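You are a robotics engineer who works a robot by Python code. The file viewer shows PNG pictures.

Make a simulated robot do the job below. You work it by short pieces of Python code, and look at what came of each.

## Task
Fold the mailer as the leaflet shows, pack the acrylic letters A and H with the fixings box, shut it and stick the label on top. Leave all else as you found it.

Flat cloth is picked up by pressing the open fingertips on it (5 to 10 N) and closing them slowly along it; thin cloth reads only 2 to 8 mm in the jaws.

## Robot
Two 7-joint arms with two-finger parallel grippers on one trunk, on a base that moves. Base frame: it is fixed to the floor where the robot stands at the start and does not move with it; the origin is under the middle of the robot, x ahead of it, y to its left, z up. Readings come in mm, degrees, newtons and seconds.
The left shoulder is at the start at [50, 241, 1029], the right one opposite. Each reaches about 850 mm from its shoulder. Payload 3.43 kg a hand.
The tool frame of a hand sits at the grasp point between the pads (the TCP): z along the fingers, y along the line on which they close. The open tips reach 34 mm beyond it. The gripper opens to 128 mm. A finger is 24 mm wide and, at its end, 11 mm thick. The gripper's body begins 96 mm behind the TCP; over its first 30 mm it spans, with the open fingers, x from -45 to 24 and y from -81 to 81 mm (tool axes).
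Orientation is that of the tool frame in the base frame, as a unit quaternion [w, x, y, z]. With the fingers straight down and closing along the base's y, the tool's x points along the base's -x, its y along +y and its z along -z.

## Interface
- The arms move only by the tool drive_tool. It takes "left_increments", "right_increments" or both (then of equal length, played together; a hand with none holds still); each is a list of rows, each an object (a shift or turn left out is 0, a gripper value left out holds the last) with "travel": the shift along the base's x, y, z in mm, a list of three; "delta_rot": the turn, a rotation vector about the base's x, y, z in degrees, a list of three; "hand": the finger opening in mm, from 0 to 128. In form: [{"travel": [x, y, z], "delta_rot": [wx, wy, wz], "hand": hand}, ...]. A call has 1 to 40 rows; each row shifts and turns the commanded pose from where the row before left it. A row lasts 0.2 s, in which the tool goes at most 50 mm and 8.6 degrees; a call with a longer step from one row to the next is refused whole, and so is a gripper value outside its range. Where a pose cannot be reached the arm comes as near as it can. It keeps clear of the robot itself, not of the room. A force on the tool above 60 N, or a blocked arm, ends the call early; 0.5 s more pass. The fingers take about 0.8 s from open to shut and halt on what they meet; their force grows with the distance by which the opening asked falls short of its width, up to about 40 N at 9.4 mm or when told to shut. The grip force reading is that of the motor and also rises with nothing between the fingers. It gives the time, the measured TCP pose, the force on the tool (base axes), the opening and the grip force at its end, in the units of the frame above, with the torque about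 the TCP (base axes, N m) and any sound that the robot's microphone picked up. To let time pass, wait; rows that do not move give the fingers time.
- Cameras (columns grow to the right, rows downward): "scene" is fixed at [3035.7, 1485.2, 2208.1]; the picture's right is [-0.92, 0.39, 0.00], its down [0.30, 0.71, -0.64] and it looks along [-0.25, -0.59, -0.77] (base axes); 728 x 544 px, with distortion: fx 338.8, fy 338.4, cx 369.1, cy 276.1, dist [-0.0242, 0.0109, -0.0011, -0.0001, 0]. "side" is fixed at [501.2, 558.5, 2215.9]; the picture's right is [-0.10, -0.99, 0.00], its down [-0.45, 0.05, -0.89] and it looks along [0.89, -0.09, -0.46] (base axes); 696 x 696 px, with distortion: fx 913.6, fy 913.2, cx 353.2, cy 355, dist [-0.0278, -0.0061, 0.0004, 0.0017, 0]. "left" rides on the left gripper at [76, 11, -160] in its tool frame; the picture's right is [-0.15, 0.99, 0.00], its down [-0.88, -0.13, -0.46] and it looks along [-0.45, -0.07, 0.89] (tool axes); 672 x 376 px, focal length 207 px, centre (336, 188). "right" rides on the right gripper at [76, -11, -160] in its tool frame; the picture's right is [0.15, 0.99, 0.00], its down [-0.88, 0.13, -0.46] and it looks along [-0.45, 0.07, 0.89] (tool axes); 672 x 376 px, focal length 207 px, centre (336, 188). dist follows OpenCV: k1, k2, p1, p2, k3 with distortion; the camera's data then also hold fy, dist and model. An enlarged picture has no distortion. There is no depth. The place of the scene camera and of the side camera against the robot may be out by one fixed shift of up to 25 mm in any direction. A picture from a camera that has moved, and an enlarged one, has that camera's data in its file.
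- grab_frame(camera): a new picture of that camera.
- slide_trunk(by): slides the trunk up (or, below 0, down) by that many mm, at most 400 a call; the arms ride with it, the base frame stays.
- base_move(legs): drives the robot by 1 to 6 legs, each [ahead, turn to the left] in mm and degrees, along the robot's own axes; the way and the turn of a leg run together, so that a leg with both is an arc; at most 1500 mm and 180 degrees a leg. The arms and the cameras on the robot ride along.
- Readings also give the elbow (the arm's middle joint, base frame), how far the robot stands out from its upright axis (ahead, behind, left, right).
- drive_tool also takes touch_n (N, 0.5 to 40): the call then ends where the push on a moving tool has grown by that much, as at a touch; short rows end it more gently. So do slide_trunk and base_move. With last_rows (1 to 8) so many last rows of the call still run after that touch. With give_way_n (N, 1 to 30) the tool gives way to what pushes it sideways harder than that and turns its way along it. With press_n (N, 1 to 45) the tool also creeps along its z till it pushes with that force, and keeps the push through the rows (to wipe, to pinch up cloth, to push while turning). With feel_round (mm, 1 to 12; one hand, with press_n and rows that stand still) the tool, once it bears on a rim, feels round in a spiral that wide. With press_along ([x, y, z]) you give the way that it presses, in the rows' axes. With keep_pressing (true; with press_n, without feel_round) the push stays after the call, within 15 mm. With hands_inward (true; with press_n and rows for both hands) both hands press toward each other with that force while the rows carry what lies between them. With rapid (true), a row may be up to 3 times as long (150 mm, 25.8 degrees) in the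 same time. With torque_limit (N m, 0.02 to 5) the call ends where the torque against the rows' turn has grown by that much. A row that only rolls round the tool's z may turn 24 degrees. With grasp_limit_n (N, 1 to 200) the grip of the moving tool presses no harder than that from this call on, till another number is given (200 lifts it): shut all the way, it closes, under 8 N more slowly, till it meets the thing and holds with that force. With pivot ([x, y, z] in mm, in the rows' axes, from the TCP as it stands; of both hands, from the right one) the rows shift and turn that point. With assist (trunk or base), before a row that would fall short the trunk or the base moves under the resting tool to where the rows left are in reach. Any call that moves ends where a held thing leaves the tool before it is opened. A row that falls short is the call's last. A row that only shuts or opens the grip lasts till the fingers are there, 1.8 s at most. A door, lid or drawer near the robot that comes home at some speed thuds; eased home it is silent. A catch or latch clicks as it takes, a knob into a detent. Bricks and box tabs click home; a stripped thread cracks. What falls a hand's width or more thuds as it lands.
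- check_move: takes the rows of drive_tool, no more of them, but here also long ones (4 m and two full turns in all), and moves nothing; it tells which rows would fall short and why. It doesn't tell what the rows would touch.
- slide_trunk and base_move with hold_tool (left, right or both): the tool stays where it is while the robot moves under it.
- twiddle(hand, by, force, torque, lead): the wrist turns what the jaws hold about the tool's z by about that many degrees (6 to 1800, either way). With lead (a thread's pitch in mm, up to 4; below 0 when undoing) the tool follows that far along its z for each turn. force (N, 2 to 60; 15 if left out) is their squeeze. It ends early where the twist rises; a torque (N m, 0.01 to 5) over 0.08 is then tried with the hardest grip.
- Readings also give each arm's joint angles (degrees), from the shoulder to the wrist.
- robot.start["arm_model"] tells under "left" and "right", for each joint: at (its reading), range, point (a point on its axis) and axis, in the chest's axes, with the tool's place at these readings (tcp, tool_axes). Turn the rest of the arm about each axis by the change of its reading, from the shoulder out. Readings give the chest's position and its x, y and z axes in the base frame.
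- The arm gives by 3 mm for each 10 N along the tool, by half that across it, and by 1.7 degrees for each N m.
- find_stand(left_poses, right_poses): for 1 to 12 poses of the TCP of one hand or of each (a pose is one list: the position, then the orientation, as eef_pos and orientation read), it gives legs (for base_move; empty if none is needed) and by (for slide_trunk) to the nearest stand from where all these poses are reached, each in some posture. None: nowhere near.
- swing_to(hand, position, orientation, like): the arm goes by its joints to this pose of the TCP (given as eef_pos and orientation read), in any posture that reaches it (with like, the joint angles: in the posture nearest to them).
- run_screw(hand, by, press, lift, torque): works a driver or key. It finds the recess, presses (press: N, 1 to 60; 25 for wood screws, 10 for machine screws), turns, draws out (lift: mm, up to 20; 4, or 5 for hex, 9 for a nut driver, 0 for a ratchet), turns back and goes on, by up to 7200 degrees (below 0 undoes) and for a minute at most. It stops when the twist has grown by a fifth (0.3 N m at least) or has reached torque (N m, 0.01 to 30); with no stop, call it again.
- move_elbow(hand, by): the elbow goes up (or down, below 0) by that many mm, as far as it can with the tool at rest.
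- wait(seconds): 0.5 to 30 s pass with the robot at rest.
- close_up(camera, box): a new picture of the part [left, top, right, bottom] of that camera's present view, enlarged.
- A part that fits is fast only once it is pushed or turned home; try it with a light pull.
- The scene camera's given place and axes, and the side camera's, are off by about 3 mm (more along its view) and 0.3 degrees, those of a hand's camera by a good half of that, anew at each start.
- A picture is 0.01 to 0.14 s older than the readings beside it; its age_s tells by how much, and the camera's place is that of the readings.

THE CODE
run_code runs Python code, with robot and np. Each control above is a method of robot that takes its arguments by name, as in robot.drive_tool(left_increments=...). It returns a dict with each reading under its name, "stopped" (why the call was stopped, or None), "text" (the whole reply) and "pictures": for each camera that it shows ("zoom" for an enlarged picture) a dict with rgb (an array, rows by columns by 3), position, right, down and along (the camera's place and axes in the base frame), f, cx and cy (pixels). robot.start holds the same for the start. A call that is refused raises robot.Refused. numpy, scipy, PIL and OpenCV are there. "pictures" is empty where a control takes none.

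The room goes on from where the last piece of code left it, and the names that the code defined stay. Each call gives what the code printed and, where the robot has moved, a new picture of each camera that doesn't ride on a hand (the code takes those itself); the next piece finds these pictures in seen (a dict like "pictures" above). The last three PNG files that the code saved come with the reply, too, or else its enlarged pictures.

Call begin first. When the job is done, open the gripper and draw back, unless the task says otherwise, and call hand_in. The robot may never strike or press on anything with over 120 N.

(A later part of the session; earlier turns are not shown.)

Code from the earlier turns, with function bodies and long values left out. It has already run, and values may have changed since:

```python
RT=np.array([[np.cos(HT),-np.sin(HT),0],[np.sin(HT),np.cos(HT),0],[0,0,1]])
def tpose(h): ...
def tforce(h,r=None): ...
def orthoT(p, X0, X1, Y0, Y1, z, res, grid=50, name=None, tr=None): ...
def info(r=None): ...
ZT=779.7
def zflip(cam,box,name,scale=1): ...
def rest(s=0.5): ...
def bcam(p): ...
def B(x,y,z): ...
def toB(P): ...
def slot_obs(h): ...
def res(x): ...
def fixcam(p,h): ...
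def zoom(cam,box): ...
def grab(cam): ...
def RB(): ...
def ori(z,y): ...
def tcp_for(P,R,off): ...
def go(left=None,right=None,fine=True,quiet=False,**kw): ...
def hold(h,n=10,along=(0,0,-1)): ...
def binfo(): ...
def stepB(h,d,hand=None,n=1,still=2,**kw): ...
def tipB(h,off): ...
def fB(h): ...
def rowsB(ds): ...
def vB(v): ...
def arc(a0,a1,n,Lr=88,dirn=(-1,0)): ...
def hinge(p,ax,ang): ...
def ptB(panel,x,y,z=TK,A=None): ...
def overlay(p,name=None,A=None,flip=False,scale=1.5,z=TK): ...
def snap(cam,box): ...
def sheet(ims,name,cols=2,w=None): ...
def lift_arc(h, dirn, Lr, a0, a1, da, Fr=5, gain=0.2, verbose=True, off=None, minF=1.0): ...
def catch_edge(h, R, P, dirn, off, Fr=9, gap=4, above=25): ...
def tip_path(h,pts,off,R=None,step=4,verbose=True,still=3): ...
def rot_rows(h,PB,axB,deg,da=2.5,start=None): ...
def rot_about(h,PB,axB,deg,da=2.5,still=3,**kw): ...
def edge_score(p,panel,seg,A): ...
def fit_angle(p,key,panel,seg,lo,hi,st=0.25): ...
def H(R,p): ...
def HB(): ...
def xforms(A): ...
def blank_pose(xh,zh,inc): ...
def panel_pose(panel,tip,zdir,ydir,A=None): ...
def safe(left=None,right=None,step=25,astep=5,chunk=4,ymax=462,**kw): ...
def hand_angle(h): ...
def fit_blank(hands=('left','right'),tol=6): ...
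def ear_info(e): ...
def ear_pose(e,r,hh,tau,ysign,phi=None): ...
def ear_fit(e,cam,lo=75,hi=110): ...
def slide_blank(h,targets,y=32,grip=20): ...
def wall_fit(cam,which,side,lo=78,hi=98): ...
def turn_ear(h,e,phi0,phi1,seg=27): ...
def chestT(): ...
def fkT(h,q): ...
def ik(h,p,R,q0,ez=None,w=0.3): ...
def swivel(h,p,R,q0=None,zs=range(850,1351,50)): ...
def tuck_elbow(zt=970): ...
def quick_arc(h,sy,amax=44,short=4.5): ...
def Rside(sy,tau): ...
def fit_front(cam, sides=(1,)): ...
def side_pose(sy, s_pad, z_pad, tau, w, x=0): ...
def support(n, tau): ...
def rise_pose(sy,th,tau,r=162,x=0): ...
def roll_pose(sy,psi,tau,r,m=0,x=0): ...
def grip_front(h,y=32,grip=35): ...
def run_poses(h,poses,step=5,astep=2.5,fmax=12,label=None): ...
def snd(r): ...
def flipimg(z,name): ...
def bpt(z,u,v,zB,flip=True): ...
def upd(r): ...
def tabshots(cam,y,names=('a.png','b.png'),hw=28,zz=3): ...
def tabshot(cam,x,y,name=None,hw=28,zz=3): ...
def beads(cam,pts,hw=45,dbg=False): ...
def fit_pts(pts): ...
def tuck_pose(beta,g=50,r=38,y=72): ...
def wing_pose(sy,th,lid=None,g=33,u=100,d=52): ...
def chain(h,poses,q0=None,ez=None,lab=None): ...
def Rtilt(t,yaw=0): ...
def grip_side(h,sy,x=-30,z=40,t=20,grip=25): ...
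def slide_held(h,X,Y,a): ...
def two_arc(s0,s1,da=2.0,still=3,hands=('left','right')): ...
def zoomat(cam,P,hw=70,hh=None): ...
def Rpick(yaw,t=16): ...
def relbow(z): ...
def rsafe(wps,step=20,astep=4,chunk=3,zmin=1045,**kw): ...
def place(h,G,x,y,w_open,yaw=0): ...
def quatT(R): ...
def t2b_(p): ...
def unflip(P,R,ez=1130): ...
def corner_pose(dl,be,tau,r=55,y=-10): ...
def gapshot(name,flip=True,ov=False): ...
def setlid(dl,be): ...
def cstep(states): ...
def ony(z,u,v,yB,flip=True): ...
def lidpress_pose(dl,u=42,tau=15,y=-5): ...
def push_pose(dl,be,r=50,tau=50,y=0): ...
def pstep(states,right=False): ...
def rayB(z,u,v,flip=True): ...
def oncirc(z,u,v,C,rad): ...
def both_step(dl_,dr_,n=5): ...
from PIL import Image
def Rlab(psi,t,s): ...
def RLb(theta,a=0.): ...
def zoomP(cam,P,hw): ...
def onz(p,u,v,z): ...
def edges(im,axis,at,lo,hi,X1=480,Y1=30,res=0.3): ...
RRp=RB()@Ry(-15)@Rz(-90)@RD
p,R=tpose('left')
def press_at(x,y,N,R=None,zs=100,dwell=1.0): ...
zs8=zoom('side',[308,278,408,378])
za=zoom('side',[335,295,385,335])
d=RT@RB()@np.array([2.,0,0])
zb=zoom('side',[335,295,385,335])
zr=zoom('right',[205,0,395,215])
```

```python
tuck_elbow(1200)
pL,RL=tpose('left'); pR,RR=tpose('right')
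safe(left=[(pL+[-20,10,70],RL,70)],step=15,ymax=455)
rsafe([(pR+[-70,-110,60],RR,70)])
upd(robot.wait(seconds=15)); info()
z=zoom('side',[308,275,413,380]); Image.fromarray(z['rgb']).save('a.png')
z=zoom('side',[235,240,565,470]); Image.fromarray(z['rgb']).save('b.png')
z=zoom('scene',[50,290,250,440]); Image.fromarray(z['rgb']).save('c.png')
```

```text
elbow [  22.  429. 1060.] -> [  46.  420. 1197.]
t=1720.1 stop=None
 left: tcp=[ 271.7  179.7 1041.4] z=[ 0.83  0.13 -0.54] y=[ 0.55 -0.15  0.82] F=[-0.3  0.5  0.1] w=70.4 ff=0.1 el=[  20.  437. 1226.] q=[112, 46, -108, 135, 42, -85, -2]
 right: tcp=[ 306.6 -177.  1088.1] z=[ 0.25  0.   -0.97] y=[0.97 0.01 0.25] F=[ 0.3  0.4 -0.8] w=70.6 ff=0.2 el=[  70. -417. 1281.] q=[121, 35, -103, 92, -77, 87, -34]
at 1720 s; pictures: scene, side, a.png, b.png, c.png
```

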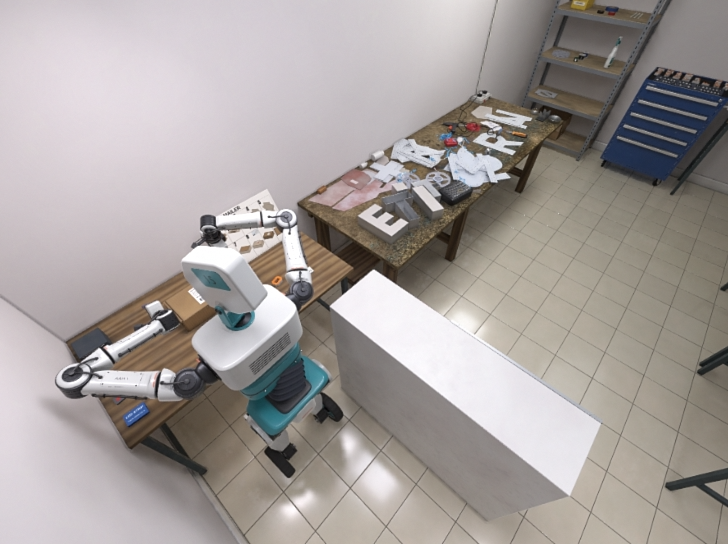

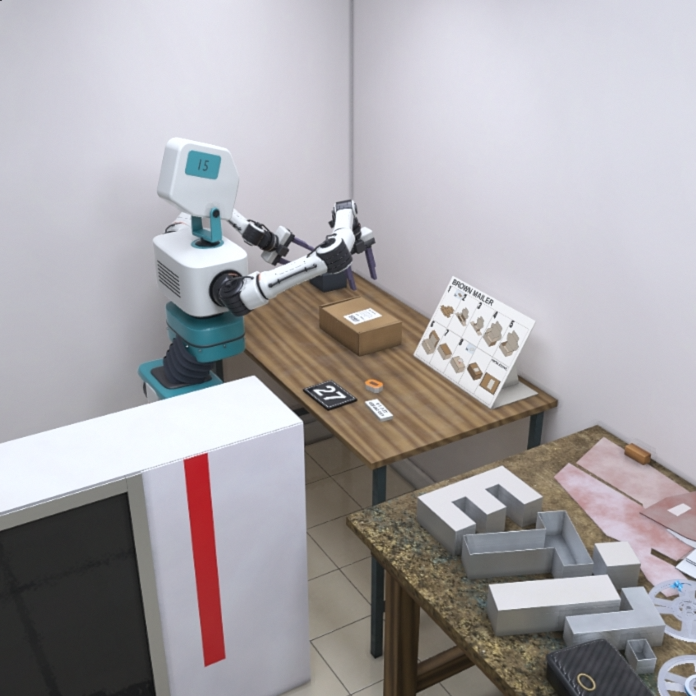

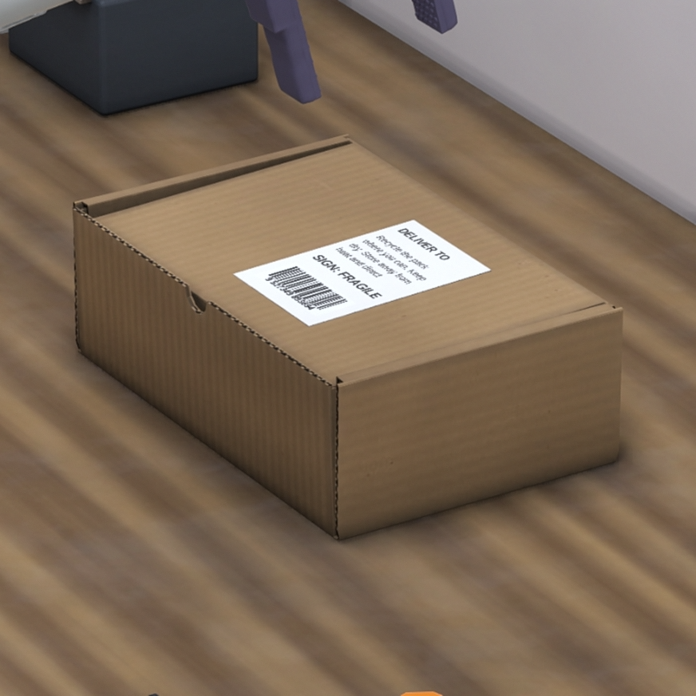

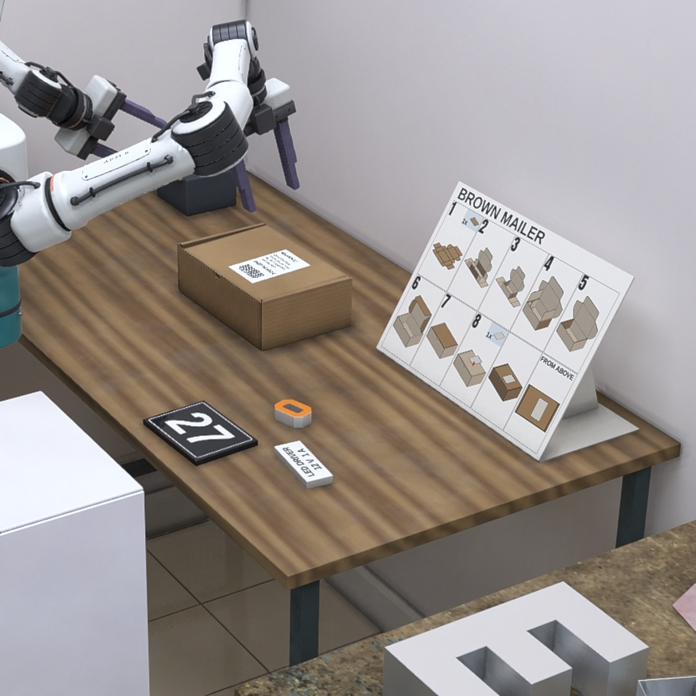

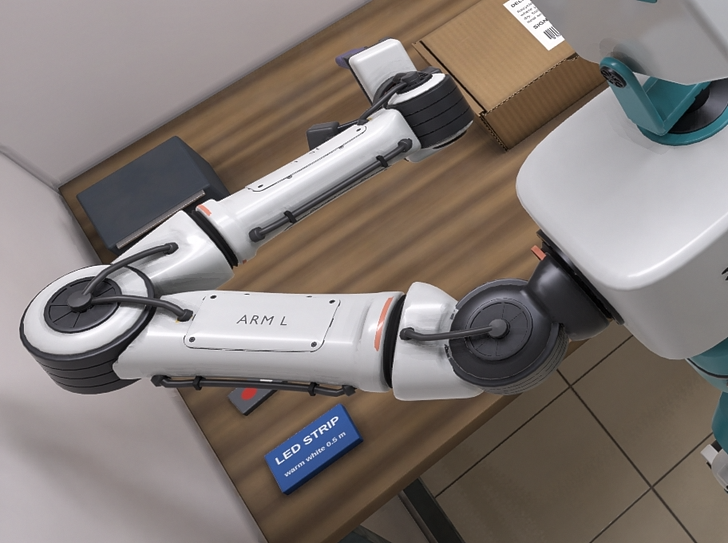

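Request:
hand_in()

```text
Handed in.
```

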